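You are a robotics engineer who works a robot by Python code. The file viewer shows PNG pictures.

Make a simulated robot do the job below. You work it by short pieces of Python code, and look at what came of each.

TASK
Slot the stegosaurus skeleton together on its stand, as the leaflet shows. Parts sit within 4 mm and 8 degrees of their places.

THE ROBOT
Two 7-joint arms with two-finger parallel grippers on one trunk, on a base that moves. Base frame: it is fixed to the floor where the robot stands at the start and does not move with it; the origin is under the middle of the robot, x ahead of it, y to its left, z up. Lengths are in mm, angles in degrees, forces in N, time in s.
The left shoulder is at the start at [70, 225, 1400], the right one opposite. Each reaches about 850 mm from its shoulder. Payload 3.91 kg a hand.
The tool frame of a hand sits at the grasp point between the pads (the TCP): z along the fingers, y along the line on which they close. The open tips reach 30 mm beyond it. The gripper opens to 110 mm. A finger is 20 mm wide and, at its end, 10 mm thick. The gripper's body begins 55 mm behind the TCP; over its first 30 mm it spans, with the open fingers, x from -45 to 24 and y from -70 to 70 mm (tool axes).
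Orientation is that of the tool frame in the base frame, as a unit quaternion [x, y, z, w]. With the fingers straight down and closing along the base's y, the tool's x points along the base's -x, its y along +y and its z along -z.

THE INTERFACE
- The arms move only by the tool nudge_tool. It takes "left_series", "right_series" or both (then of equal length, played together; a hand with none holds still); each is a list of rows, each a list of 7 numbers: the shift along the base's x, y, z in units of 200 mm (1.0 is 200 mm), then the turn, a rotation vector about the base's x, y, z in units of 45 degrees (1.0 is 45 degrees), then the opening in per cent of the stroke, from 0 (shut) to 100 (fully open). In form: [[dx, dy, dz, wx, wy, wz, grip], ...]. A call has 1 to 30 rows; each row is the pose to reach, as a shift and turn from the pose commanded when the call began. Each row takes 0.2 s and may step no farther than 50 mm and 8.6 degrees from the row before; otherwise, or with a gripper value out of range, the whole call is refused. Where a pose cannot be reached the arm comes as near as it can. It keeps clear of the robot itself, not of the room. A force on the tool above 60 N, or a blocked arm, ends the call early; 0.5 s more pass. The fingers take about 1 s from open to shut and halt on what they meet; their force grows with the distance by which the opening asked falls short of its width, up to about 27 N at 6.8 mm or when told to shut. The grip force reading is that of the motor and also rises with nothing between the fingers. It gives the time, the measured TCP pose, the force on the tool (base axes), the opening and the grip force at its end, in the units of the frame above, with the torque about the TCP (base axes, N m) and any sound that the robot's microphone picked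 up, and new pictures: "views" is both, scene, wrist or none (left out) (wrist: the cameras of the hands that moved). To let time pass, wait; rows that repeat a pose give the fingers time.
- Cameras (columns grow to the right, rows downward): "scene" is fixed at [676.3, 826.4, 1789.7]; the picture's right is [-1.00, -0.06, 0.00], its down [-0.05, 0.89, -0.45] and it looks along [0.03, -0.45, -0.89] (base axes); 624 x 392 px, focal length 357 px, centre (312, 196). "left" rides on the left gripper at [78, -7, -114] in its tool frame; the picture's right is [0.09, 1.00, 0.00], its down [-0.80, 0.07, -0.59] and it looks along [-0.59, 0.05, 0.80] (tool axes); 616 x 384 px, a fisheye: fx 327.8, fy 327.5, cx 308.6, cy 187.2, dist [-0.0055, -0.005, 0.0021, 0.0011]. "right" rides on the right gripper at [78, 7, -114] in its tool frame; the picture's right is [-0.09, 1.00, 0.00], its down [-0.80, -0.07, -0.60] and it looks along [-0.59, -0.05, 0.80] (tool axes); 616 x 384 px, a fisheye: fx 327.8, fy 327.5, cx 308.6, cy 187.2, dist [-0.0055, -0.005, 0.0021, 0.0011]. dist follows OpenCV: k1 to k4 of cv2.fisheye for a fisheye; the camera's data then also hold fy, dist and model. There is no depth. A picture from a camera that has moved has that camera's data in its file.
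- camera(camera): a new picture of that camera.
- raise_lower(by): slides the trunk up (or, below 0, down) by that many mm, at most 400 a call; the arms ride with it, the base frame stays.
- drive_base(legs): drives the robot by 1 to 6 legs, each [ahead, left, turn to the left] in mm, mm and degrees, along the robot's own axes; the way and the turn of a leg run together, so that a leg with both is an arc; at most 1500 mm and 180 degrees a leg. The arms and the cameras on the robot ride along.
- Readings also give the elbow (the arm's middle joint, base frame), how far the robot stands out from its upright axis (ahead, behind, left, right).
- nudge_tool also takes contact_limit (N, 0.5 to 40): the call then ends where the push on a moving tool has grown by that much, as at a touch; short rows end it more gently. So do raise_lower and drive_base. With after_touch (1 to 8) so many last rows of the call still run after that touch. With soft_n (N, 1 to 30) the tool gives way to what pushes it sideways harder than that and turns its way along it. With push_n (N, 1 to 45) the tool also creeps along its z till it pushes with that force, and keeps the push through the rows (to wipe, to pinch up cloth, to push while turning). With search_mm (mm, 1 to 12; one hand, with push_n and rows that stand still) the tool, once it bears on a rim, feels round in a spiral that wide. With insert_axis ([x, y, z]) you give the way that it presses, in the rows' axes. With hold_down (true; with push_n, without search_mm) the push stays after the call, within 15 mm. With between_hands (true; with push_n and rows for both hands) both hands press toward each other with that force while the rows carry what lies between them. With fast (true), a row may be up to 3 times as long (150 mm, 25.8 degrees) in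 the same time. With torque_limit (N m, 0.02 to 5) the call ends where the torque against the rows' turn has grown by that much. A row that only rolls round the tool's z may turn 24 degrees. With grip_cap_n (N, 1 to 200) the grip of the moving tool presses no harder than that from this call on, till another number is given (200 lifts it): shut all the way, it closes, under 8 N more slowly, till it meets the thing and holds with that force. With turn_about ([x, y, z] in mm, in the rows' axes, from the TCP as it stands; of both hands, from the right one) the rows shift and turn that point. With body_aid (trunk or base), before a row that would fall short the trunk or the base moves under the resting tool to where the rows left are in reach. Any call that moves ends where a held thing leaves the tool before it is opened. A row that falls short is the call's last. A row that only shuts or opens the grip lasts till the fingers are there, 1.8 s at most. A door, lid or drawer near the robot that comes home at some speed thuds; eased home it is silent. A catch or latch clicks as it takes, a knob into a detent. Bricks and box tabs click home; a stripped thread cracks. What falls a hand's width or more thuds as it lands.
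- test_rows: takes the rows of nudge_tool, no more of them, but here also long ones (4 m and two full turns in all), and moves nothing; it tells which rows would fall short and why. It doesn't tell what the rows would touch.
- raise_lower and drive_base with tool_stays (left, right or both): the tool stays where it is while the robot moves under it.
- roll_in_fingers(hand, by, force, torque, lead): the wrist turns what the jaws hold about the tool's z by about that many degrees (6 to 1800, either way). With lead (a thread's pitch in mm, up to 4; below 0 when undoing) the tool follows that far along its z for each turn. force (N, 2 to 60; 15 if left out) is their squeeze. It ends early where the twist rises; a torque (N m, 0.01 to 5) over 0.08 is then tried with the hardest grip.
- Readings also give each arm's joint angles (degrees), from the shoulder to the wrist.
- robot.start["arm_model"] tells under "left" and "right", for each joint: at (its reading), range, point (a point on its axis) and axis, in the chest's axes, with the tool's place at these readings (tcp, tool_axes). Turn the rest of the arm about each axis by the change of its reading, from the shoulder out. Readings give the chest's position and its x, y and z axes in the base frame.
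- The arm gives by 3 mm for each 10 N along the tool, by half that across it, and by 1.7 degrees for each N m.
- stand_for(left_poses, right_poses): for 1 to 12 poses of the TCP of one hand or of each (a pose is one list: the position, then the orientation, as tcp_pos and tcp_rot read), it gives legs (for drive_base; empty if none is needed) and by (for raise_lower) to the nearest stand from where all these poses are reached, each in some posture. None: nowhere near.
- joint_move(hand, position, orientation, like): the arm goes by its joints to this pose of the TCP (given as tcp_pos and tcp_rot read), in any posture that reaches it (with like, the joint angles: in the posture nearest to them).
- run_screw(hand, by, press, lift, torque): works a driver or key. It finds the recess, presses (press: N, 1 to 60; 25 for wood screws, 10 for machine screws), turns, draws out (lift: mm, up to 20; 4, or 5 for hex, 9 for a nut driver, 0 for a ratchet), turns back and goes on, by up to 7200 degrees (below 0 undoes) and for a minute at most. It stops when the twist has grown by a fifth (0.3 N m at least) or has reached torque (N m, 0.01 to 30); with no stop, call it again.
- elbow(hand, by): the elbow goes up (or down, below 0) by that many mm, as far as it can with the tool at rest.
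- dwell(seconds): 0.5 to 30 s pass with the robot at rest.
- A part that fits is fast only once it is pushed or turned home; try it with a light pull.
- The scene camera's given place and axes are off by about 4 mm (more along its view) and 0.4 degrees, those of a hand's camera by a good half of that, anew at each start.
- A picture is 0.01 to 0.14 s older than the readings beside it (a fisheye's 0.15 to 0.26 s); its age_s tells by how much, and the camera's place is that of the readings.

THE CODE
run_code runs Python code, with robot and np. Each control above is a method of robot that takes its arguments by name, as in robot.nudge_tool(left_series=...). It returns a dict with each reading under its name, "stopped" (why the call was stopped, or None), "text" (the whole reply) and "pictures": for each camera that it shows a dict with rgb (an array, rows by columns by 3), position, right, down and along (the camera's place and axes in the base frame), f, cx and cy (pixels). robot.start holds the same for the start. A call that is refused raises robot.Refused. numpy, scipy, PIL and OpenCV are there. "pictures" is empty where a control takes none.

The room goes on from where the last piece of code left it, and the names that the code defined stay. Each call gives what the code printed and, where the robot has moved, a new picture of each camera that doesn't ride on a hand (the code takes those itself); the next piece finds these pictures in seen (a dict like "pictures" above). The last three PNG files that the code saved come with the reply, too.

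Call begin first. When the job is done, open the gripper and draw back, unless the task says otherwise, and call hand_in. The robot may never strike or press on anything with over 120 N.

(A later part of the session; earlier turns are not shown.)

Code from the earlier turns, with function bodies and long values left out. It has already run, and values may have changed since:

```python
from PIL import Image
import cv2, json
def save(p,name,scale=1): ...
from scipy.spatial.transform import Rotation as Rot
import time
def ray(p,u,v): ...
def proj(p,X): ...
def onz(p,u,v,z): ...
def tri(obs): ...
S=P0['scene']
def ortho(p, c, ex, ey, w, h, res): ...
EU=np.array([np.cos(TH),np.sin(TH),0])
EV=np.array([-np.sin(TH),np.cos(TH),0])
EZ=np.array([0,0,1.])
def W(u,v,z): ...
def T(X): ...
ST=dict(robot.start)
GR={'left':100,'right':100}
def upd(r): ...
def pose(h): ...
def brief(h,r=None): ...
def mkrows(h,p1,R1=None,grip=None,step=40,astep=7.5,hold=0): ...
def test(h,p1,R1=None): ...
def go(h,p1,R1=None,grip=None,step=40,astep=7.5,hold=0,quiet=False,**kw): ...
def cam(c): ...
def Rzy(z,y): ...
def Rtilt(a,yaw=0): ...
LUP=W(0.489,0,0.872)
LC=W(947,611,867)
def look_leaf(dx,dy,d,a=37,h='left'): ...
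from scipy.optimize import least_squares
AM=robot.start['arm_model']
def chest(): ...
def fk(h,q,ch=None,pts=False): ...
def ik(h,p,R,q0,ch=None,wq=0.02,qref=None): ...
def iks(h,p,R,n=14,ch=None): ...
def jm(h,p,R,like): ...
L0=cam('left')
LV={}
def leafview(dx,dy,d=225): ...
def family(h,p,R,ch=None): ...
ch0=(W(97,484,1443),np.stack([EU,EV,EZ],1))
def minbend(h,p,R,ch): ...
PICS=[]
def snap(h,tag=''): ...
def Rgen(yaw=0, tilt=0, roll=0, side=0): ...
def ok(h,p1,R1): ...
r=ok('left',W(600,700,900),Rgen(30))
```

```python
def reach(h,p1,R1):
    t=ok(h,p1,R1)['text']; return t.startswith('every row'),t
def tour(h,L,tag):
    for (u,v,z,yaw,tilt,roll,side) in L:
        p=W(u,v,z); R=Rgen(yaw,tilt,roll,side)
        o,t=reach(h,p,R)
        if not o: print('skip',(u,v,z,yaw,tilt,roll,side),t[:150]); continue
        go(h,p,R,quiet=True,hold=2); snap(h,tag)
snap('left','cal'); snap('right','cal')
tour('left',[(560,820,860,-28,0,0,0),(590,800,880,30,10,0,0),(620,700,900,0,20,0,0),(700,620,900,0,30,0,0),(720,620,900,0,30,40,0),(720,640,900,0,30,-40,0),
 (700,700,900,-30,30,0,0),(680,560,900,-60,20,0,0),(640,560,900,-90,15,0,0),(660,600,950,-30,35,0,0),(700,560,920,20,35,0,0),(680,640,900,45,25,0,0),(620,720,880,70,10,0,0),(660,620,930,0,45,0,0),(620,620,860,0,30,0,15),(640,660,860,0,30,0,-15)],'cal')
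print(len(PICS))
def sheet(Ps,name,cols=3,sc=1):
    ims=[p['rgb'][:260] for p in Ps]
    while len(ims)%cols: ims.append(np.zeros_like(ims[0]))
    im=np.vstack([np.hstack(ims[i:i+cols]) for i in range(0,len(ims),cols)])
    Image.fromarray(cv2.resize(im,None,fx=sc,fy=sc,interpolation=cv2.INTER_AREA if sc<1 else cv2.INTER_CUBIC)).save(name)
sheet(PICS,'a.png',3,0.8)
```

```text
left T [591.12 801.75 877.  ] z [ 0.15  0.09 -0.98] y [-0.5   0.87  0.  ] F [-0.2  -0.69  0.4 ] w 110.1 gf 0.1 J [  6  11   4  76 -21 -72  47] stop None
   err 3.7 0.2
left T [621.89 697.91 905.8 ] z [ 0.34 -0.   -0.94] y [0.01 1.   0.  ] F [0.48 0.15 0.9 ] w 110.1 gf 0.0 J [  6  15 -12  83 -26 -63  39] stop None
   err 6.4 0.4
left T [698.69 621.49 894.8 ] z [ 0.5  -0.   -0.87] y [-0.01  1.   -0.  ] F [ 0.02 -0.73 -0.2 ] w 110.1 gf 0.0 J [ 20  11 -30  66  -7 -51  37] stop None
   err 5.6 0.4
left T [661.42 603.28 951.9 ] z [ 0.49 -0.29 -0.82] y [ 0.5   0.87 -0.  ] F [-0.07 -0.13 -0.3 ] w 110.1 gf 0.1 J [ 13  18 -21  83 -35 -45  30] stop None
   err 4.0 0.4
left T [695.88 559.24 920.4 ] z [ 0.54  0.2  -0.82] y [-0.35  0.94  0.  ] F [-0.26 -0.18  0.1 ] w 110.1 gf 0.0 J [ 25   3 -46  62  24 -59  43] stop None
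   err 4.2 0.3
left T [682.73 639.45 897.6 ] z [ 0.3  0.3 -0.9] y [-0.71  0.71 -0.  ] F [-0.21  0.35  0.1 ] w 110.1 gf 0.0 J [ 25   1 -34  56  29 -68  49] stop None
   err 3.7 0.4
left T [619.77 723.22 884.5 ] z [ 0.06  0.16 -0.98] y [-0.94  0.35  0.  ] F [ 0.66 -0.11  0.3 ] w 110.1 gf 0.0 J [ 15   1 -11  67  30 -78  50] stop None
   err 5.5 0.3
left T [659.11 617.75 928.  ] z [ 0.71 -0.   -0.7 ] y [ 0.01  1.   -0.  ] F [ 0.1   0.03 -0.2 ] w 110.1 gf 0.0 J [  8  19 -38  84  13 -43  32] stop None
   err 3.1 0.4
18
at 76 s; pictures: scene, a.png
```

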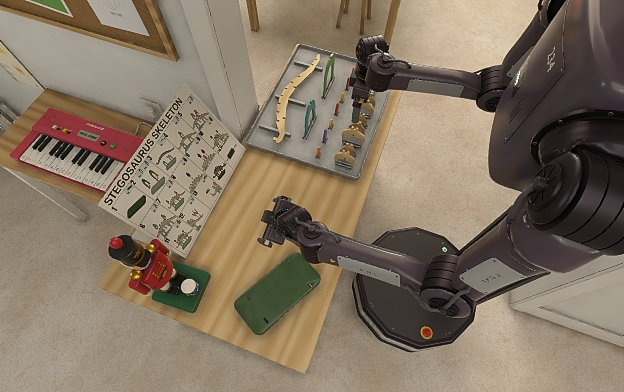

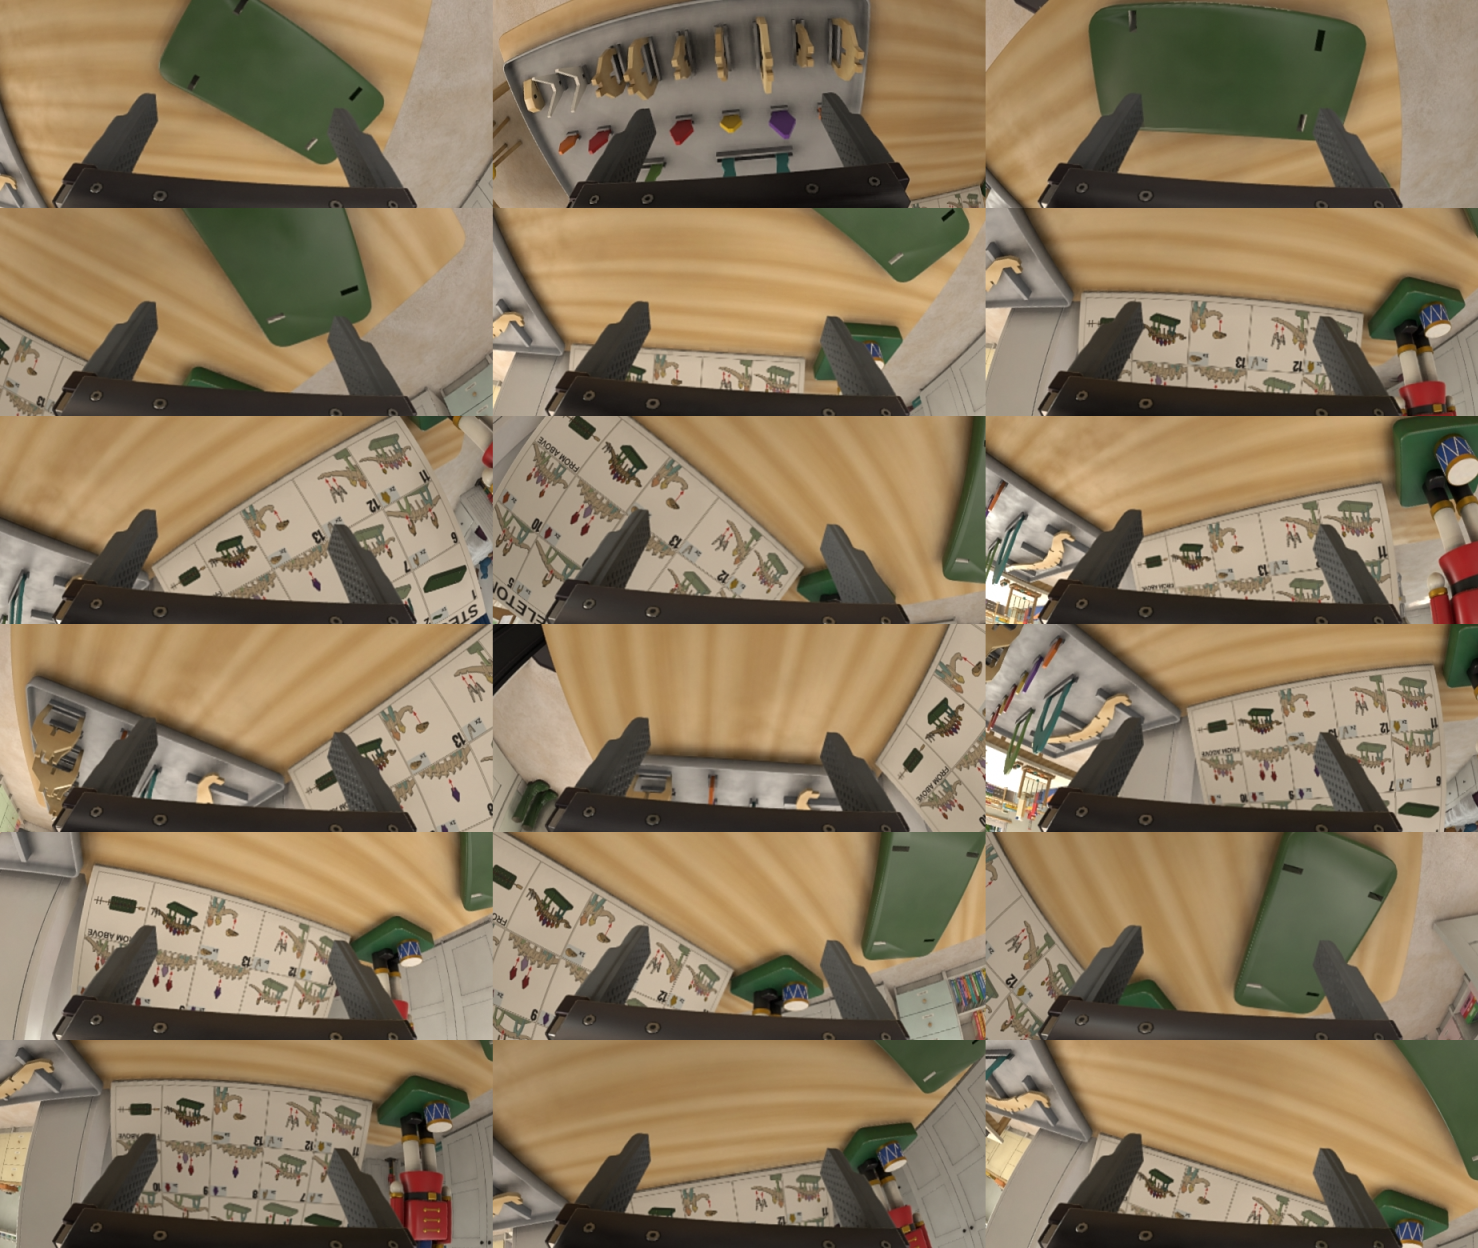

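```python
go('left',W(560,860,930),Rgen(-20,10),quiet=True,hold=2); snap('left','cal')
n0=len(PICS)
tour('right',[(540,80,940,0,0,0,0),(540,-40,940,0,0,0,0),(600,0,960,0,10,0,0),(690,40,960,0,5,0,0),(690,220,950,0,5,0,0),(680,330,950,30,15,0,0),(700,450,930,30,30,0,0),(700,500,920,0,30,0,0),(700,500,920,0,30,40,0),(700,500,920,0,30,-40,0),(680,480,950,10,42,0,0),(640,440,920,60,20,0,0),
 (600,350,950,-40,10,0,0),(560,330,940,-90,10,0,0),(620,250,960,-90,0,0,0),(560,150,950,-90,0,0,0),(580,100,960,-45,10,0,0),(560,100,950,45,10,0,0),(540,0,950,80,10,0,0),(560,200,950,0,15,0,0)],'cal')
print(len(PICS))
sheet(PICS[n0:],'a.png',3,0.8)
```

```text
right T [540.   -36.57 941.9 ] z [ 0.01  0.   -1.  ] y [-0.  1.  0.] F [ 0.44 -0.07 -0.1 ] w 110.1 gf 0.0 J [ 19  11  32  67  41 -89 -74] stop None
   err 3.9 0.4
right T [599.63  -3.02 960.8 ] z [ 0.17 -0.01 -0.99] y [-0.    1.   -0.01] F [-0.64 -0.3   0.9 ] w 110.1 gf 0.0 J [ 25   4  35  70  42 -82 -77] stop None
   err 3.1 0.4
right T [687.03  40.54 961.2 ] z [ 0.09 -0.   -1.  ] y [ 0.01  1.   -0.  ] F [ 0.17  0.79 -0.1 ] w 110.1 gf 0.0 J [ 41   8  26  44  41 -76 -64] stop None
   err 3.3 0.5
right T [696.7  454.02 930.6 ] z [ 0.43  0.25 -0.87] y [-0.5   0.87 -0.  ] F [ 0.08 -0.6  -1.  ] w 110.1 gf 0.1 J [ 17  -8 -12  66  -7 -56 -10] stop None
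   err 5.2 0.2
right T [696.93 500.39 920.7 ] z [ 0.5  -0.   -0.86] y [-0.56  0.76 -0.33] F [ 0.73  0.33 -0.1 ] w 110.1 gf 0.1 J [ 36   3 -57  55 -11 -56  26] stop None
   err 3.2 0.3
right T [620.68 251.87 957.3 ] z [ 0.  0. -1.] y [1.   0.01 0.  ] F [-0.21  0.67  0.  ] w 110.1 gf 0.0 J [ 15   0   4  80 -13 -94  98] stop None
   err 3.4 0.5
right T [558.87 150.71 953.3 ] z [ 0.  0. -1.] y [ 1.   -0.01  0.  ] F [-0.32  0.01 -0.6 ] w 110.1 gf 0.1 J [  6   0  20  90 -16 -96  87] stop None
   err 3.6 0.4
right T [561.76 200.94 952.6 ] z [ 0.26 -0.01 -0.97] y [ 0.01  1.   -0.01] F [-0.02  0.73  0.7 ] w 110.1 gf 0.0 J [ -5   0  14 100 -22 -80   9] stop None
   err 3.3 0.5
39
at 120 s; pictures: scene, a.png
```

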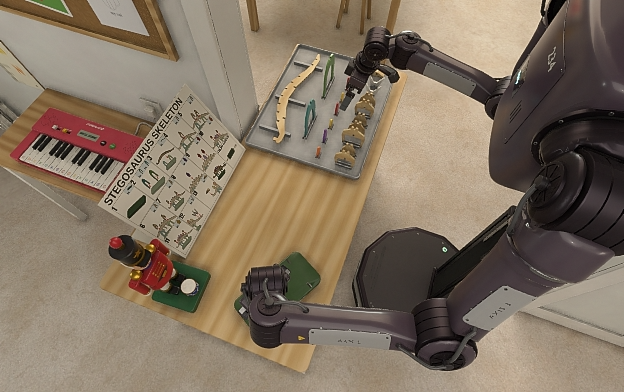

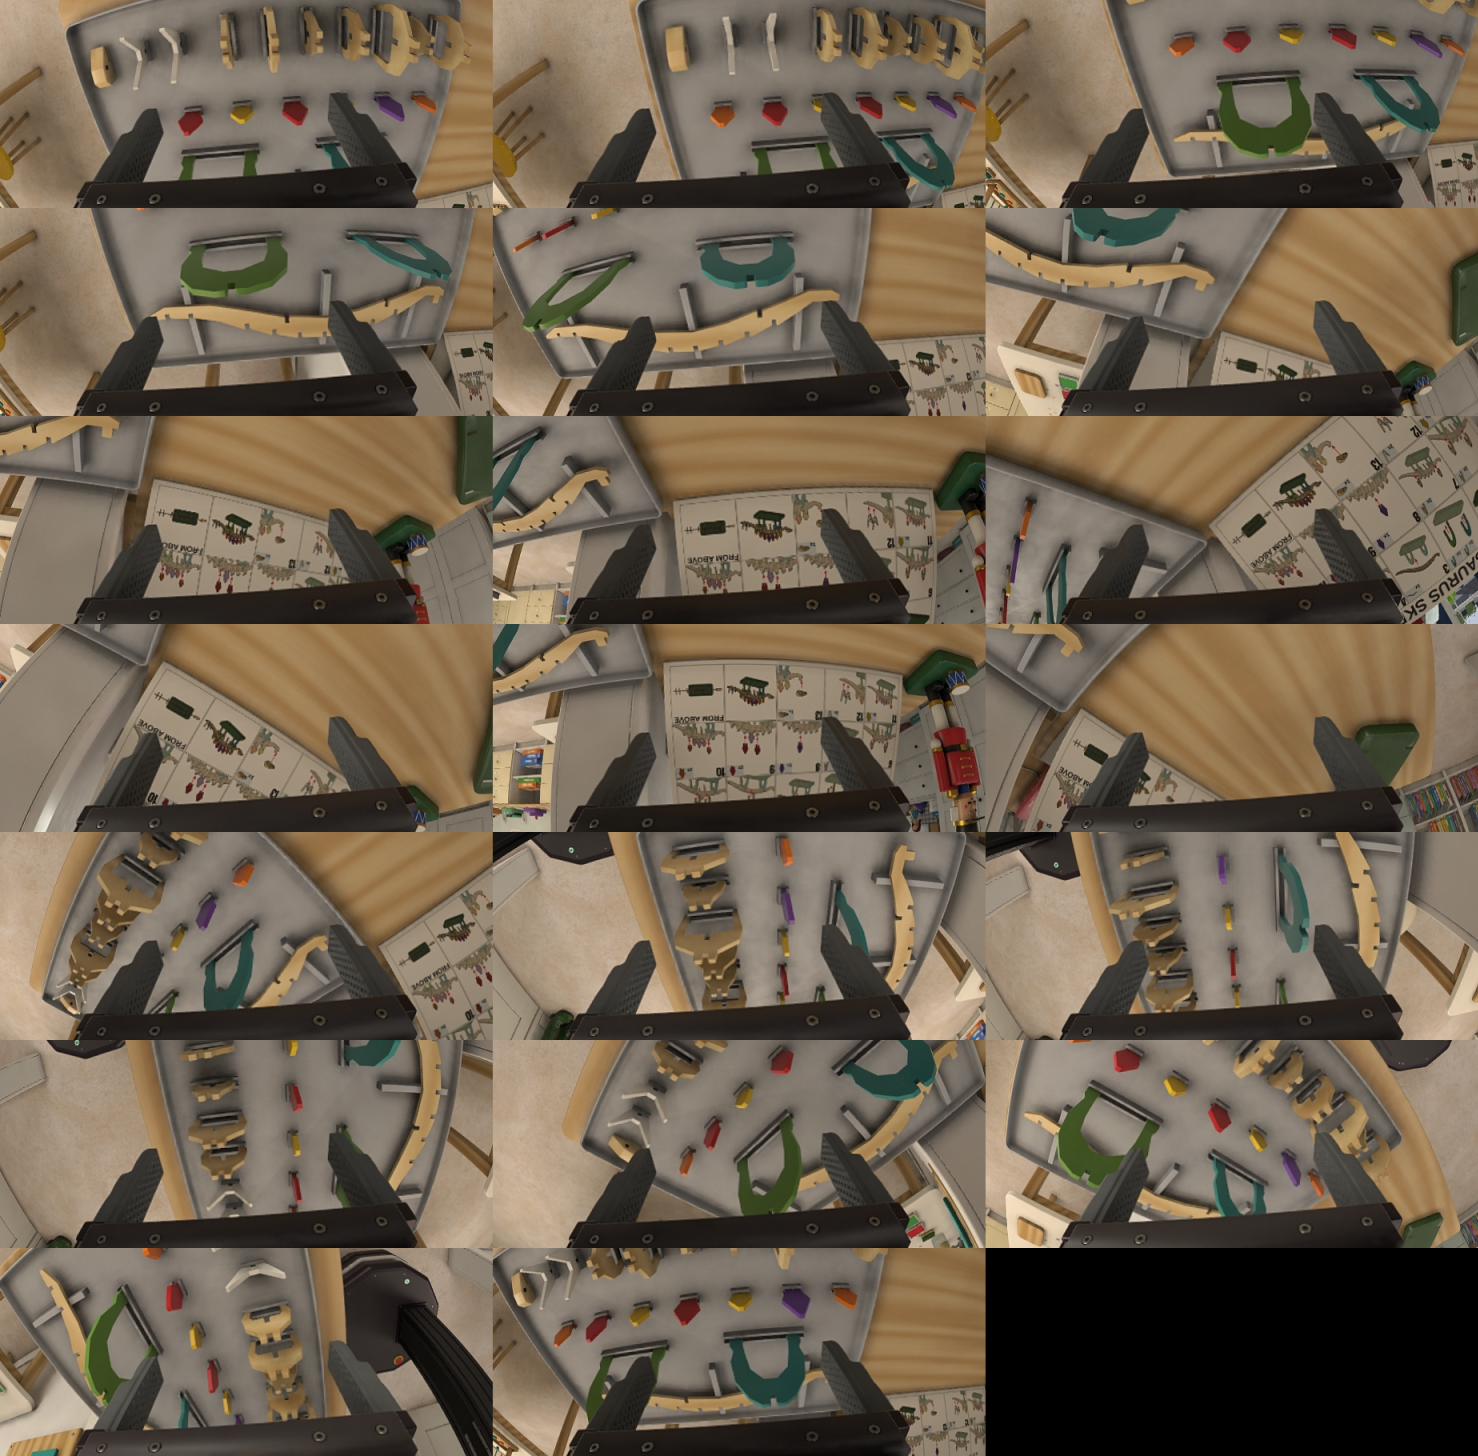

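```python
for P in PICS[:12]+PICS[20:30]:
    R=Rot.from_quat(P['quat']); C=np.stack([P['right'],P['down'],P['along']],1)
    print(P['hand'],R.inv().apply(P['position']-P['tcp']),np.degrees((R.inv()*Rot.from_matrix(C)).as_rotvec()))
for i in range(4):
    r=robot.camera(camera='right'); print(r.get('right_tcp_pos'),r['pictures']['right']['position'],r['pictures']['right']['along']*1000)
for i in range(4):
    r=upd(robot.dwell(seconds=0.5)); print(r.get('right_tcp_pos'),r['right_tcp_rot'],cam('right')['position'])
```

```text
left [  76.87   -7.37 -115.43] [-29.62 -26.88  81.82]
right [  76.52    6.19 -115.67] [-27.62 -30.26  91.54]
left [  77.57   -6.63 -114.35] [-29.38 -26.95  81.93]
left [  75.79   -6.61 -115.95] [-29.61 -27.04  82.01]
left [  78.69   -6.02 -114.56] [-29.4  -26.93  81.89]
left [  75.98   -5.51 -116.01] [-29.29 -27.19  81.89]
left [  77.07   -6.61 -114.61] [-29.44 -27.07  81.77]
left [  76.39   -8.62 -114.97] [-29.6  -26.86  81.75]
left [  76.55   -5.84 -113.89] [-29.33 -27.1   81.89]
left [  79.02   -6.14 -114.57] [-29.35 -26.93  82.07]
left [  77.65   -6.19 -116.76] [-29.61 -26.9   81.89]
left [  79.06   -6.32 -115.79] [-29.48 -27.    81.89]
right [  76.87    8.03 -114.51] [-27.53 -30.18  91.41]
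right [  79.18    8.23 -113.19] [-27.6  -30.27  91.51]
right [  77.33    6.51 -113.98] [-27.78 -30.14  91.4 ]
right [  78.27    7.46 -113.57] [-27.52 -30.12  91.54]
right [  76.95    7.66 -112.58] [-27.65 -30.11  91.52]
right [  78.28    7.95 -113.21] [-27.44 -30.25  91.37]
right [  77.42    6.38 -114.98] [-27.57 -30.05  91.47]
right [  78.78    6.54 -114.38] [-27.63 -30.1   91.59]
right [  76.99    7.44 -112.96] [-27.72 -30.07  91.44]
right [  76.92    7.83 -113.68] [-27.38 -30.33  91.55]
None [ 498.5   64.6 1043.3] [ 727.8 -290.  -621.5]
None [ 498.5   64.6 1043.3] [ 727.8 -290.  -621.5]
None [ 498.5   64.6 1043.3] [ 727.8 -290.  -621.5]
None [ 498.5   64.6 1043.3] [ 727.8 -290.  -621.5]
[595.9, 24.8, 952.5] [0.15, 0.98, -0.022, 0.13] [ 498.4   62.7 1043.7]
[596.0, 24.8, 952.5] [0.15, 0.98, -0.022, 0.13] [ 498.4   62.7 1043.8]
[596.0, 24.8, 952.5] [0.15, 0.98, -0.022, 0.13] [ 498.4   62.7 1043.8]
[596.0, 24.8, 952.5] [0.15, 0.98, -0.022, 0.13] [ 498.4   62.6 1043.8]
at 122 s; pictures: scene
```

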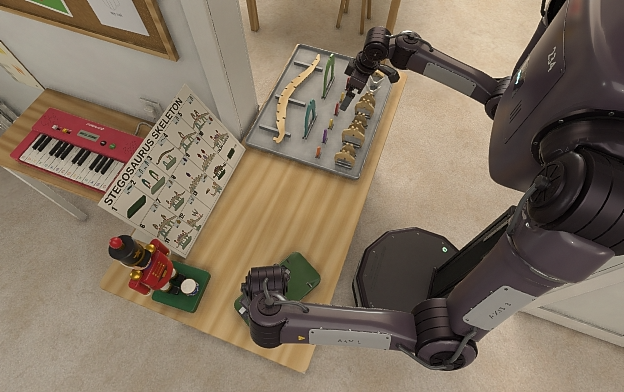

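```python
def rel(h,d=(0,0,0),w=(0,0,0),n=1,grip=None,hold=0,**kw):
    if grip is not None: GR[h]=grip
    d=np.asarray(d,float); w=np.asarray(w,float)
    rows=[[float(x) for x in list(d*(i/n)/200)+list(w*(i/n)/45)+[GR[h]]] for i in range(1,n+1)]
    rows+=[rows[-1]]*hold
    return upd(robot.nudge_tool(**{h+'_series':rows},**kw))
def off(h,P):
    p,R=pose(h); return R.inv().apply(P['position']-p)
p0=pose('right')[0]; cum=np.zeros(3); 
for d in [(0,0,0),(5,0,0),(0,5,0),(0,0,5),(-5,-5,-5),(0,0,0),(1,0,0),(1,0,0),(30,30,0),(-32,-30,0)]:
    cum+=d
    r=rel('right',d,views='wrist'); a=pose('right')[0]-p0-cum; o1=off('right',r['pictures']['right'])
    P=cam('right'); o2=off('right',P)
    upd(robot.dwell(seconds=1)); b=pose('right')[0]-p0-cum
    P=cam('right'); o3=off('right',P)
    print(d,a,b,o1,o2,o3,ST['chest position'])
```

```text
(0, 0, 0) [-0.1  0.   0. ] [0. 0. 0.] [  76.85    6.47 -115.42] [  76.85    6.47 -115.42] [  76.95    6.44 -115.45] [234.7, 434.0, 1426.4]
(5, 0, 0) [ 0.1 -0.4  0.6] [-0.4 -0.3  0.7] [  77.81    6.39 -113.29] [  77.81    6.39 -113.29] [  77.59    6.42 -113.45] [234.7, 434.0, 1426.4]
(0, 5, 0) [-1.  -0.4 -0.1] [-0.9 -0.1  0.2] [  77.76    6.39 -113.18] [  77.76    6.39 -113.18] [  77.61    6.33 -113.24] [234.8, 434.0, 1426.4]
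(0, 0, 5) [-0.7 -1.   0.6] [-0.8 -1.   0.5] [  76.57    7.51 -114.11] [  76.57    7.51 -114.11] [  76.48    7.54 -114.08] [234.7, 434.0, 1426.4]
(-5, -5, -5) [-1.5 -0.6  0.9] [-1.2 -0.3  1. ] [  77.76    6.4  -114.58] [  77.76    6.4  -114.58] [  77.49    6.23 -114.77] [234.7, 434.0, 1426.4]
(0, 0, 0) [-1.2 -0.3  1. ] [-1.2 -0.3  1. ] [  77.49    6.23 -114.77] [  77.49    6.23 -114.77] [  77.49    6.23 -114.77] [234.7, 434.0, 1426.4]
(1, 0, 0) [-1.3 -0.4  1.6] [-1.3 -0.5  1.8] [  77.75    7.53 -112.46] [  77.75    7.53 -112.46] [  77.56    7.65 -112.61] [234.7, 434.0, 1426.4]
(1, 0, 0) [ 0.2 -0.4  0.4] [ 0.2 -0.5  0.6] [  78.09    6.49 -114.82] [  78.09    6.49 -114.82] [  77.86    6.52 -114.97] [234.7, 434.0, 1426.4]
(30, 30, 0) [-1.   1.7 -0.8] [-0.7  1.7 -1. ] [  77.62    8.16 -115.32] [  77.62    8.16 -115.32] [  77.41    7.97 -115.58] [234.9, 434.1, 1426.4]
(-32, -30, 0) [ 0.1 -0.5 -0.5] [-0.1 -0.6 -0.2] [  77.95    7.99 -114.64] [  77.95    7.99 -114.64] [  78.      7.98 -114.6 ] [234.7, 434.0, 1426.4]
at 138 s; pictures: scene
```

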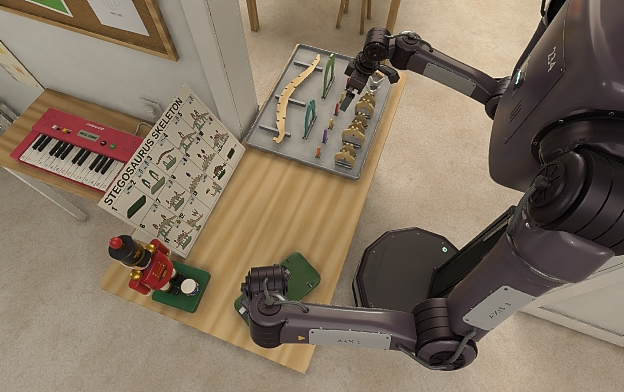

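```python
POLY={'left':[(60,768),(70,690),(125,500),(165,408),(205,405),(288,288),(316,281),(350,234),(392,230),(399,300),(335,430),(868,463),(817,335),(833,267),(868,269),(903,328),(930,335),(1008,468),(1032,470),(1048,520),(1128,740),(1128,768)],
'right':[(120,768),(120,700),(172,540),(188,495),(210,452),(233,452),(301,336),(328,326),(360,269),(395,267),(411,330),(362,452),(874,415),(817,298),(822,229),(860,231),(894,281),(922,283),(998,405),(1020,402),(1046,450),(1048,520),(1124,690),(1100,768)]}
MASK={}
for h in POLY:
    m=np.full((384,616),255,np.uint8); cv2.fillPoly(m,[(np.array(POLY[h])/2).astype(np.int32)],0); MASK[h]=cv2.erode(m,np.ones((7,7),np.uint8))
CP=[P for P in PICS]
for k,P in LV.items():
    P['hand']='left'; CP.append(P)
L0['hand']='left'; CP.append(L0)
# leaflet-plane patch matching
RES=0.5; LW,LH=430,300
def leafmap():
    us=(np.arange(int(LW/RES))-int(LW/RES)/2)*RES; vs=(np.arange(int(LH/RES))-int(LH/RES)/2)*RES
    U,V=np.meshgrid(us,vs); return LC+U[...,None]*(-EV)+V[...,None]*(-LUP)
XM=leafmap()
RECT=[]
for P in CP:
    uv=proj(P,XM).astype(np.float32)
    g=cv2.cvtColor(P['rgb'],cv2.COLOR_RGB2GRAY).astype(np.float32)
    im=cv2.remap(g,uv[...,0],uv[...,1],cv2.INTER_CUBIC); mk=cv2.remap(MASK[P['hand']],uv[...,0],uv[...,1],cv2.INTER_NEAREST)
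    mk[(uv[...,0]<3)|(uv[...,0]>612)|(uv[...,1]<3)|(uv[...,1]>380)]=0
    RECT.append((im,mk))
# candidate points
pts=[]
for i in range(len(CP)-9,len(CP)):
    im,mk=RECT[i]; mk2=cv2.erode(mk,np.ones((51,51),np.uint8)); mk2[:40]=0; mk2[-40:]=0; mk2[:,:40]=0; mk2[:,-40:]=0
    c=cv2.goodFeaturesToTrack(cv2.GaussianBlur(im,(0,0),2),60,0.08,25,mask=mk2,blockSize=15)
    if c is None: continue
    for x,y in c[:,0]:
        if all(np.hypot(x-a,y-b)>24 for a,b,_ in pts): pts.append((int(x),int(y),i))
print(len(pts))
OBS=[]; X0=[]
HP=20; SR=14
for x,y,i in pts:
    t=cv2.GaussianBlur(RECT[i][0],(0,0),1.5)[y-HP:y+HP+1,x-HP:x+HP+1]; ob=[]
    for j,(im,mk) in enumerate(RECT):
        if y-HP-SR<0 or x-HP-SR<0 or y+HP+SR>=im.shape[0] or x+HP+SR>=im.shape[1]: continue
        if mk[y-HP-4:y+HP+5,x-HP-4:x+HP+5].min()==0: continue
        if np.linalg.norm(CP[j]['position']-XM[y,x])>520: continue
        c=cv2.matchTemplate(im[y-HP-SR:y+HP+SR+1,x-HP-SR:x+HP+SR+1],t,cv2.TM_CCOEFF_NORMED)
        _,mx,_,(a,b)=cv2.minMaxLoc(c)
        if mx<0.85 or min(a,b)==0 or max(a,b)==2*SR: continue
        da=0.5*(c[b,a-1]-c[b,a+1])/(c[b,a-1]-2*c[b,a]+c[b,a+1]); db=0.5*(c[b-1,a]-c[b+1,a])/(c[b-1,a]-2*c[b,a]+c[b+1,a])
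        X=XM[y,x]+RES*((a+da-SR)*(-EV)+(b+db-SR)*(-LUP))
        ob.append((j,*proj(CP[j],X)))
    if len(ob)>=3:
        for o in ob: OBS.append((len(X0),)+o)
        X0.append(XM[y,x])
print(len(X0),len(OBS),np.bincount([o[1] for o in OBS],minlength=len(CP)))
```

```text
206
119 702 [ 0  0  0  4  0  9 26 17 10 14 20 41 38 20  3 15  1  0  0  0  0  0  0  8
  0 25 30 41 19 46  0 13  0  0  0  0  0  0  0 32 11 33 43 47 34 17 23 62]
at 138 s; pictures: none, as the robot has not moved
```

```python
def rays(P,uv):
    x=(uv[:,0]-P['cx'])/P['f']; y=(uv[:,1]-P['cy'])/P['fy']; td=np.hypot(x,y); th=td.copy(); k=P['dist']
    for _ in range(8): th=td/(1+k[0]*th**2+k[1]*th**4+k[2]*th**6+k[3]*th**8)
    s=np.sin(th)/np.maximum(td,1e-9)
    return np.stack([x*s,y*s,np.cos(th)],1)@np.stack([P['right'],P['down'],P['along']])
sift=cv2.SIFT_create(contrastThreshold=0.02,enable_precise_upscale=True)
KP=[]
for P in CP:
    k,d=sift.detectAndCompute(cv2.cvtColor(P['rgb'],cv2.COLOR_RGB2GRAY),MASK[P['hand']])
    keep=[i for i,x in enumerate(k) if x.size<9]
    uv=np.array([k[i].pt for i in keep]); KP.append((uv,d[keep],rays(P,uv)))
par={}
def find(a):
    while par.setdefault(a,a)!=a: a=par[a]
    return a
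bf=cv2.BFMatcher()
for i in range(len(CP)):
    for j in range(i+1,len(CP)):
        b=CP[j]['position']-CP[i]['position']; b/=np.linalg.norm(b)
        for m,n in bf.knnMatch(KP[i][1],KP[j][1],k=2):
            if m.distance<0.7*n.distance and m.distance<220:
                r1=KP[i][2][m.queryIdx]; r2=KP[j][2][m.trainIdx]; nn=np.cross(b,r1); nn/=np.linalg.norm(nn)
                if abs(nn@r2)<0.02 and r2@b<r1@b+0.01: par[find((i,m.queryIdx))]=find((j,m.trainIdx))
tr={}
for a in list(par): tr.setdefault(find(a),[]).append(a)
OBS2=list(OBS); X2=list(X0); nl=len(X0)
for t in tr.values():
    if len(t)<3 or len(set(a for a,_ in t))<len(t): continue
    X,res=tri([(CP[a],*KP[a][0][b]) for a,b in t])
    if np.abs(res).max()>5 or min(np.linalg.norm(X-CP[a]['position']) for a,_ in t)<100: continue
    for a,b in t: OBS2.append((len(X2),a,*KP[a][0][b]))
    X2.append(X)
print(len(X2),len(OBS2),np.bincount([o[1] for o in OBS2],minlength=len(CP)))
from scipy.sparse import lil_matrix
def fish(D,P):
    r=np.hypot(D[:,0],D[:,1]); th=np.arctan2(r,D[:,2]); k=P['dist']
    s=th*(1+k[0]*th**2+k[1]*th**4+k[2]*th**6+k[3]*th**8)/np.maximum(r,1e-9)
    return np.stack([P['cx']+P['f']*D[:,0]*s,P['cy']+P['fy']*D[:,1]*s],1)
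NOM={'left':np.array([77.6,-6.8,-114.5]),'right':np.array([77.6,6.8,-114.5])}
def BA(CP,OBS,X,sp=0.6,sa=0.1,nl=0):
    O=np.array(OBS); pi=O[:,0].astype(int); ci=O[:,1].astype(int); uv=O[:,2:]
    n=len(CP); hd=np.array([0 if P['hand']=='left' else 1 for P in CP])
    C0=np.array([Rot.from_matrix(np.stack([P['right'],P['down'],P['along']],1)).as_matrix() for P in CP]); p0=np.array([P['position'] for P in CP])
    wt=np.where(pi<nl,1/0.25,1/0.45)
    def f(x):
        m=x[:12].reshape(2,6); c=x[12:12+6*n].reshape(n,6); XX=x[12+6*n:].reshape(-1,3)
        C=Rot.from_rotvec(np.radians(c[:,3:])).as_matrix()@C0
        p=p0+c[:,:3]+np.einsum('nij,nj->ni',C,m[hd,:3]); C=C@Rot.from_rotvec(np.radians(m[hd,3:])).as_matrix()
        D=np.einsum('nji,nj->ni',C[ci],XX[pi]-p[ci])
        e=(fish(D,CP[0])-uv)*wt[:,None]; r=np.linalg.norm(e,axis=1,keepdims=True); e=e*np.sqrt(np.log1p(r**2/4)*4)/np.maximum(r,1e-9)
        return np.r_[e.ravel(),(c/np.r_[[sp]*3,[sa]*3]).ravel(),(m/np.r_[[2.5]*3,[0.3]*3]).ravel()]
    N=12+6*n+3*len(X); Sx=lil_matrix((2*len(O)+6*n+12,N))
    for k in range(len(O)):
        for r in (2*k,2*k+1):
            Sx[r,6*hd[ci[k]]:6*hd[ci[k]]+6]=1; Sx[r,12+6*ci[k]:18+6*ci[k]]=1; Sx[r,12+6*n+3*pi[k]:15+6*n+3*pi[k]]=1
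    for k in range(6*n): Sx[2*len(O)+k,12+k]=1
    for k in range(12): Sx[2*len(O)+6*n+k,k]=1
    from scipy.optimize._numdiff import approx_derivative, group_columns
    from scipy.sparse.linalg import spsolve, splu
    import scipy.sparse as sps
    Sx=Sx.tocsr(); grp=group_columns(Sx)
    x=np.r_[np.zeros(12+6*n),np.array(X).ravel()]; lam=1e-4; r=f(x)
    for it in range(40):
        J=approx_derivative(f,x,method='2-point',abs_step=1e-4,sparsity=(Sx,grp)); H=(J.T@J).tocsc(); g=J.T@r
        for _ in range(8):
            dx=-spsolve(H+lam*sps.diags(H.diagonal()+1e-9),g); r2=f(x+dx)
            if r2@r2<r@r: break
            lam*=5
        dc=r@r-r2@r2; x=x+dx; r=r2; lam/=4
        if dc<0.02: break
    lu=splu(H+1e-9*sps.identity(N,format='csc')); sd=[np.sqrt(lu.solve(np.eye(N,1,-k).ravel())[k]) for k in range(12)]
    e=r[:2*len(O)].reshape(-1,2)/wt[:,None]
    print('it',it,'rms leaf',e[pi<nl].std(),'sift',e[pi>=nl].std()); print('mount',x[:12].reshape(2,6)); print('sd',np.reshape(sd,(2,6)))
    c=x[12:12+6*n].reshape(n,6); print('pose dev',c.std(0))
    return x[:12].reshape(2,6),c,x[12+6*n:].reshape(-1,3)
t0=time.time(); MT,DC,XX=BA(CP,OBS2,X2,nl=nl); print(time.time()-t0)
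```

```text
1003 4591 [  9  39   4  31  48 116 165 169  90 109 105 189 173 137  51 176  58  55
  13  58  46  57  40  56  28 103 142 145  77 180  37  79  24  23  25  19
  11   3  66 132 121 202 263 213  80 165 166 293]
it 39 rms leaf 0.13296626445138604 sift 0.2907413584196149
mount [[ 1.45  0.25  1.06 -0.01  0.12  0.  ]
 [ 2.08  2.18 -4.63  0.02  0.36  0.32]]
sd [[0.24 0.48 0.35 0.04 0.04 0.04]
 [0.27 0.49 0.41 0.04 0.04 0.04]]
pose dev [0.65 0.82 0.94 0.11 0.11 0.11]
243.99528193473816
at 138 s; pictures: none, as the robot has not moved
```

```python
for i,P in enumerate(CP): print(i,P['hand'],DC[i],np.bincount([o[1] for o in OBS2])[i])
MOUNT={'left':MT[0].copy(),'right':MT[1].copy()}
def Cmat(P): return Rot.from_matrix(np.stack([P['right'],P['down'],P['along']],1))
RTC={}; 
for h in ['left','right']:
    Ps=[P for P in PICS if P['hand']==h]
    RTC[h]=Rot.concatenate([Rot.from_quat(P['quat']).inv()*Cmat(P) for P in Ps]).mean()
    print(h,np.mean([Rot.from_quat(P['quat']).inv().apply(P['position']-P['tcp']) for P in Ps],0),np.std([Rot.from_quat(P['quat']).inv().apply(P['position']-P['tcp']) for P in Ps],0),RTC[h].as_matrix().T)
def toolcam(h,corr=True):
    # camera in tool frame
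    m=MOUNT[h] if corr else np.zeros(6)
    C=(RTC[h]*Rot.from_rotvec(np.radians(m[3:]))).as_matrix()
    Q=dict(PICS[0]); Q.update(position=NOM[h]+RTC[h].apply(m[:3]),right=C[:,0],down=C[:,1],along=C[:,2]); return Q
def zoom(P,c,half=40,sc=8,marks=(),lines=()):
    x0,y0=int(round(c[0]))-half,int(round(c[1]))-half
    M=np.array([[sc,0,-(x0)*sc],[0,sc,-(y0)*sc]],float)
    im=cv2.warpAffine(P['rgb'],M,(2*half*sc,2*half*sc),flags=cv2.INTER_CUBIC)
    for (u,v),col in marks: cv2.circle(im,(int((u-x0)*sc),int((v-y0)*sc)),3,col,-1)
    for L,col in lines: cv2.polylines(im,[np.round((np.array(L)-[x0,y0])*sc).astype(np.int32)],False,col,1,cv2.LINE_AA)
    return im
rows=[]
for h,idx in [('left',4),('right',PICS.index([P for P in PICS if P['hand']=='right'][12]) if False else 30)]:
    ims=[]
    for s in (-1,1):
        ln=[]
        for corr,col in [(False,(255,0,0)),(True,(0,255,0))]:
            Q=toolcam(h,corr)
            ln.append((proj(Q,[[10,55*s,-10],[10,55*s,30],[-10,55*s,30],[-10,55*s,-10]]),col)); ln.append((proj(Q,[[10,55*s,30],[10,65*s,30]]),col))
        ims.append(zoom(PICS[idx],proj(Q,[0,58*s,25]),40,8,lines=ln))
    rows.append(np.hstack(ims))
Image.fromarray(np.vstack(rows)).save('a.png')
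```

```text
0 left [-0.12 -0.11 -0.2   0.01  0.04  0.01] 9
1 right [-0.41  0.01  2.14 -0.15 -0.58 -0.03] 39
2 left [-0.34  0.1  -0.14 -0.03  0.07  0.04] 4
3 left [-1.08 -0.12 -0.41 -0.08  0.18 -0.05] 31
4 left [ 0.43  0.19 -0.3   0.02 -0.02  0.04] 48
5 left [ 0.18 -0.22 -0.38 -0.   -0.02 -0.01] 116
6 left [-0.29  0.95 -0.14  0.1   0.05 -0.01] 165
7 left [-0.77  0.34 -0.89  0.54  0.03 -0.54] 169
8 left [ 0.2   0.2  -0.04 -0.01  0.05  0.05] 90
9 left [-0.16 -1.28 -0.69 -0.06  0.04 -0.01] 109
10 left [-0.45 -0.38 -0.58 -0.01 -0.02  0.08] 105
11 left [-0.45 -0.6  -0.02 -0.15 -0.05  0.08] 189
12 left [-0.57 -0.48  0.1   0.04 -0.01 -0.04] 173
13 left [-0.26  0.21 -0.41  0.04  0.09  0.16] 137
14 left [-0.7   0.6  -0.09 -0.06  0.11  0.18] 51
15 left [-0.1   0.9  -0.75 -0.11  0.14  0.14] 176
16 left [-0.07  0.08  0.9  -0.24 -0.1  -0.03] 58
17 left [-0.03  1.45  0.54 -0.08  0.08  0.04] 55
18 left [ 0.2   0.03 -0.24 -0.08  0.08  0.01] 13
19 right [ 0.68 -0.35 -0.44  0.05  0.07 -0.04] 58
20 right [-0.37 -0.03  0.06 -0.02  0.03 -0.13] 46
21 right [ 0.01 -0.03 -0.1  -0.03 -0.05 -0.03] 57
22 right [ 0.03  0.01 -0.47 -0.03  0.14 -0.04] 40
23 right [ 0.37  0.15 -0.33  0.03  0.06  0.08] 56
24 right [-0.23  0.26  0.61  0.03 -0.03  0.01] 28
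25 right [ 0.35 -0.04  0.93 -0.01 -0.06  0.07] 103
26 right [ 1.57  1.52 -0.54  0.    0.02 -0.  ] 142
27 right [ 0.08  0.66  0.29 -0.03  0.01  0.16] 145
28 right [ 0.91 -0.72 -0.22 -0.06 -0.03 -0.08] 77
29 right [-0.22  0.38 -0.06  0.09  0.01  0.05] 180
30 right [ 0.27 -0.85  0.28 -0.04 -0.04 -0.04] 37
31 right [-0.02  0.5  -0.39  0.17  0.02  0.02] 79
32 right [ 0.05  0.79  0.09 -0.03 -0.15  0.23] 24
33 right [-0.01  0.17 -0.13  0.12  0.02  0.04] 23
34 right [ 0.59  0.75  0.26  0.03 -0.07 -0.  ] 25
35 right [-0.29 -0.51 -0.51 -0.01  0.02 -0.11] 19
36 right [ 0.33 -0.25  0.14  0.03 -0.08 -0.06] 11
37 right [-0.08  0.12 -0.04  0.01  0.02  0.03] 3
38 right [ 0.47 -0.92 -0.38 -0.05  0.16 -0.1 ] 66
39 left [ 0.73  0.44 -0.39 -0.02 -0.05 -0.07] 132
40 left [-0.42 -0.81 -0.53  0.05 -0.17 -0.06] 121
41 left [-0.49 -0.97 -0.39 -0.02 -0.01 -0.09] 202
42 left [ 1.43  1.07 -0.86  0.03  0.06 -0.03] 263
43 left [-1.32 -3.18  0.06 -0.02 -0.    0.06] 213
44 left [ 2.24 -0.62  5.23 -0.16 -0.09  0.01] 80
45 left [-0.26 -0.42  0.01  0.08  0.01  0.03] 165
46 left [-0.48 -0.48 -0.86  0.09 -0.01 -0.06] 166
47 left [-1.11  2.15  1.18  0.01  0.01  0.08] 293
left [  76.99   -6.47 -114.91] [1.16 0.89 0.88] [[ 0.09  1.   -0.  ]
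 [-0.8   0.07 -0.59]
 [-0.59  0.05  0.8 ]]
right [  77.73    7.55 -113.97] [0.82 1.01 0.81] [[-0.09  1.    0.  ]
 [-0.8  -0.07 -0.59]
 [-0.59 -0.05  0.8 ]]
at 138 s; pictures: a.png
```

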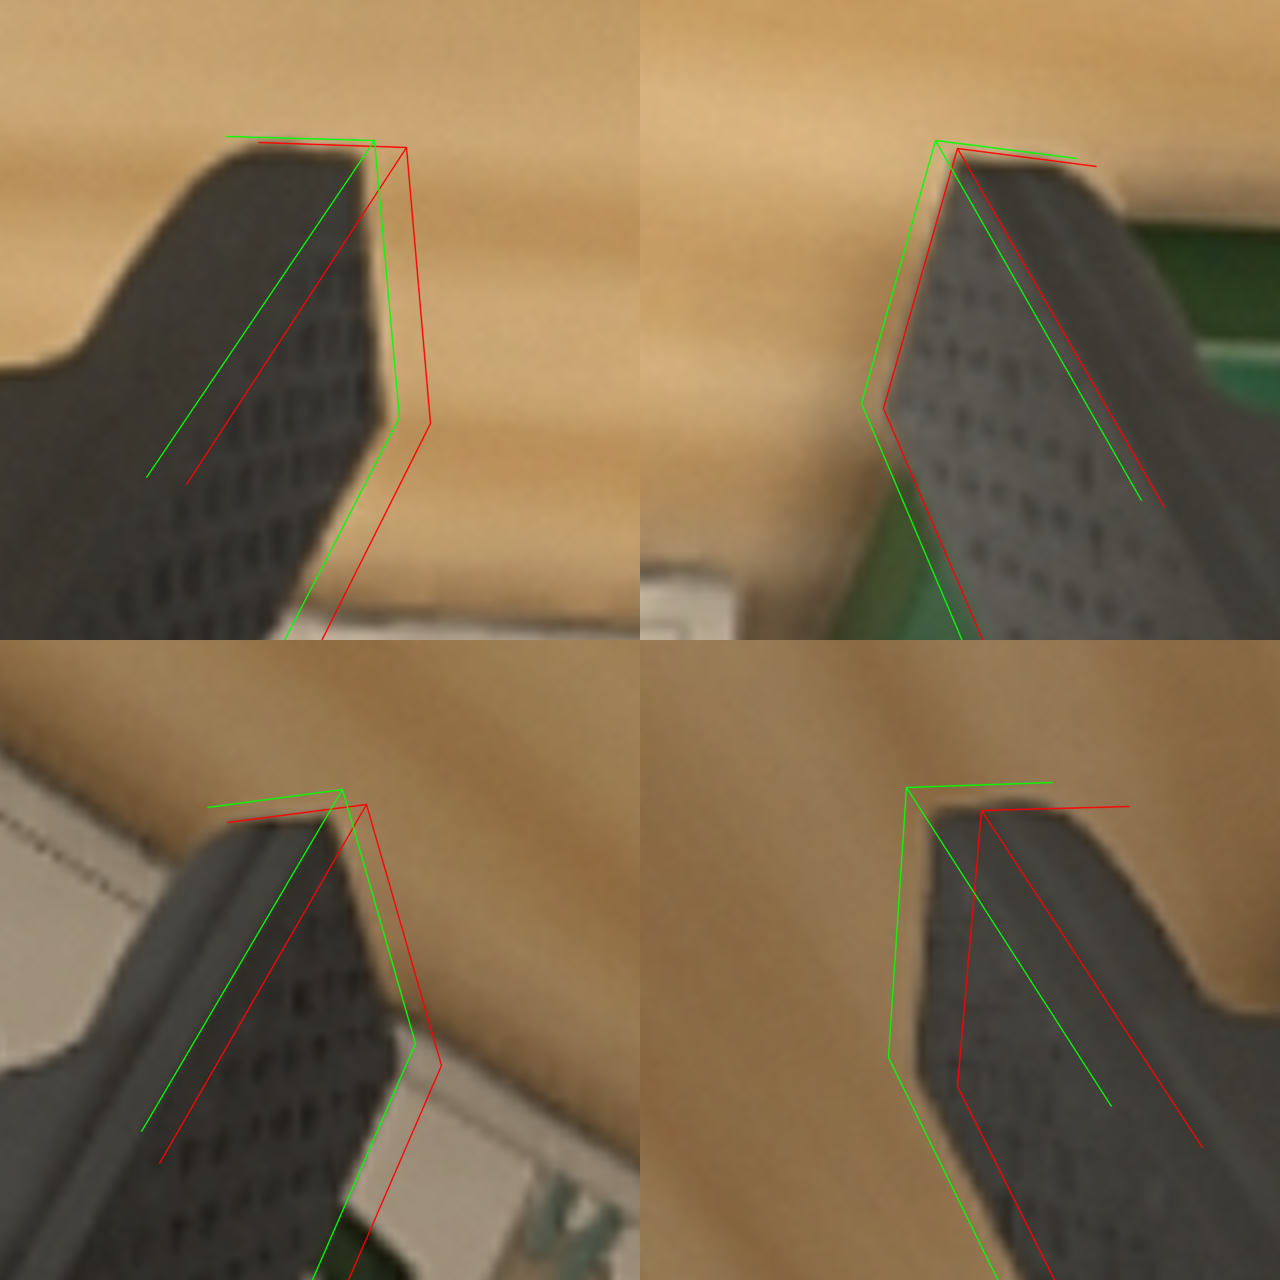

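```python
def corr(P):
    h=P['hand']; m=MOUNT[h]; C=Cmat(P); pos=np.array(P['position'],float)
    if 'tcp' in P:
        C=Rot.concatenate([C,Rot.from_quat(P['quat'])*RTC[h]]).mean(weights=[0.6,0.4])
        pos=0.5*(pos+P['tcp']+(C*RTC[h].inv()).apply(NOM[h]))
    Rt=C*RTC[h].inv(); pt=pos-Rt.apply(NOM[h])
    pos=pos+C.apply(m[:3]); M=(C*Rot.from_rotvec(np.radians(m[3:]))).as_matrix()
    Q=dict(P); Q.update(position=pos,right=M[:,0],down=M[:,1],along=M[:,2],pt=pt,Rt=Rt); return Q
def snap(h,tag='',wait=0.5):
    if wait: upd(robot.dwell(seconds=wait))
    P=cam(h); P['hand']=h; P['tag']=tag; P['tcp']=np.array(ST[h+'_tcp_pos'],float); P['quat']=np.array(ST[h+'_tcp_rot'],float)
    P['grip']=ST[h+'_grip_width']; P['J']=np.array(ST[h+'_joint angles']); P['base']=list(ST['robot x, y, heading']); P['i']=len(PICS)
    PICS.append(P); return corr(P)
def grid(im,cx,cy,w,h,res,step=10,flipy=True,sx=1):
    im=im.copy(); H,Wd=im.shape[:2]
    for k in range(int(np.ceil((cx-w/2)/step)),int((cx+w/2)//step)+1):
        x=int(round(Wd/2+sx*(k*step-cx)/res)); cv2.line(im,(x,0),(x,8),(255,255,255),1); cv2.line(im,(x,H-8),(x,H),(255,255,255),1)
        if k%2==0 or step/res>55: cv2.putText(im,str(k*step),(x-14,22),0,0.45,(255,255,0),1,cv2.LINE_AA)
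        for l in range(int(np.ceil((cy-h/2)/step)),int((cy+h/2)//step)+1):
            y=int(round(H/2+(-1 if flipy else 1)*(l*step-cy)/res)); cv2.circle(im,(x,y),1,(0,255,255),-1)
    for l in range(int(np.ceil((cy-h/2)/step)),int((cy+h/2)//step)+1):
        y=int(round(H/2+(-1 if flipy else 1)*(l*step-cy)/res))
        if l%2==0 or step/res>55: cv2.putText(im,str(l*step),(2,y+4),0,0.45,(255,255,0),1,cv2.LINE_AA)
    return im
def vtop(Q,u,v,z,w,h,res,step=10): # picture right = -v, up = +u
    return grid(ortho(Q,W(u,v,z),-EV,-EU,w,h,res),v,u,w,h,res,step,True,-1)
def vface_u(Q,u,v,z,w,h,res,step=10): # plane u=const, right=-v
    return grid(ortho(Q,W(u,v,z),-EV,-EZ,w,h,res),v,z,w,h,res,step,True,-1)
def vface_v(Q,u,v,z,w,h,res,step=10): # plane v=const, right=+u
    return grid(ortho(Q,W(u,v,z),EU,-EZ,w,h,res),u,z,w,h,res,step,True,1)
def show(ims,name='a.png',cols=None):
    if isinstance(ims,np.ndarray): Image.fromarray(ims).save(name); return
    ims=list(ims); cols=cols or len(ims)
    H=max(i.shape[0] for i in ims); Wd=max(i.shape[1] for i in ims)
    ims=[np.pad(i,((0,H-i.shape[0]+4),(0,Wd-i.shape[1]+4),(0,0))) for i in ims]
    while len(ims)%cols: ims.append(np.zeros_like(ims[0]))
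    Image.fromarray(np.vstack([np.hstack(ims[i:i+cols]) for i in range(0,len(ims),cols)])).save(name)
show([vtop(corr(PICS[1]),560,200,780,400,200,0.3),vtop(corr(PICS[20]),560,0,780,400,200,0.3)],'a.png',1)
show([vface_u(corr(PICS[21]),700,20,820,200,200,0.3),vface_u(corr(PICS[38]),690,220,820,200,200,0.3)],'b.png')
show([vtop(corr(PICS[22]),790,60,757,400,160,0.3),vtop(corr(PICS[23]),790,180,757,400,160,0.3)],'c.png',1)
```

```text
at 138 s; pictures: a.png, b.png, c.png
```

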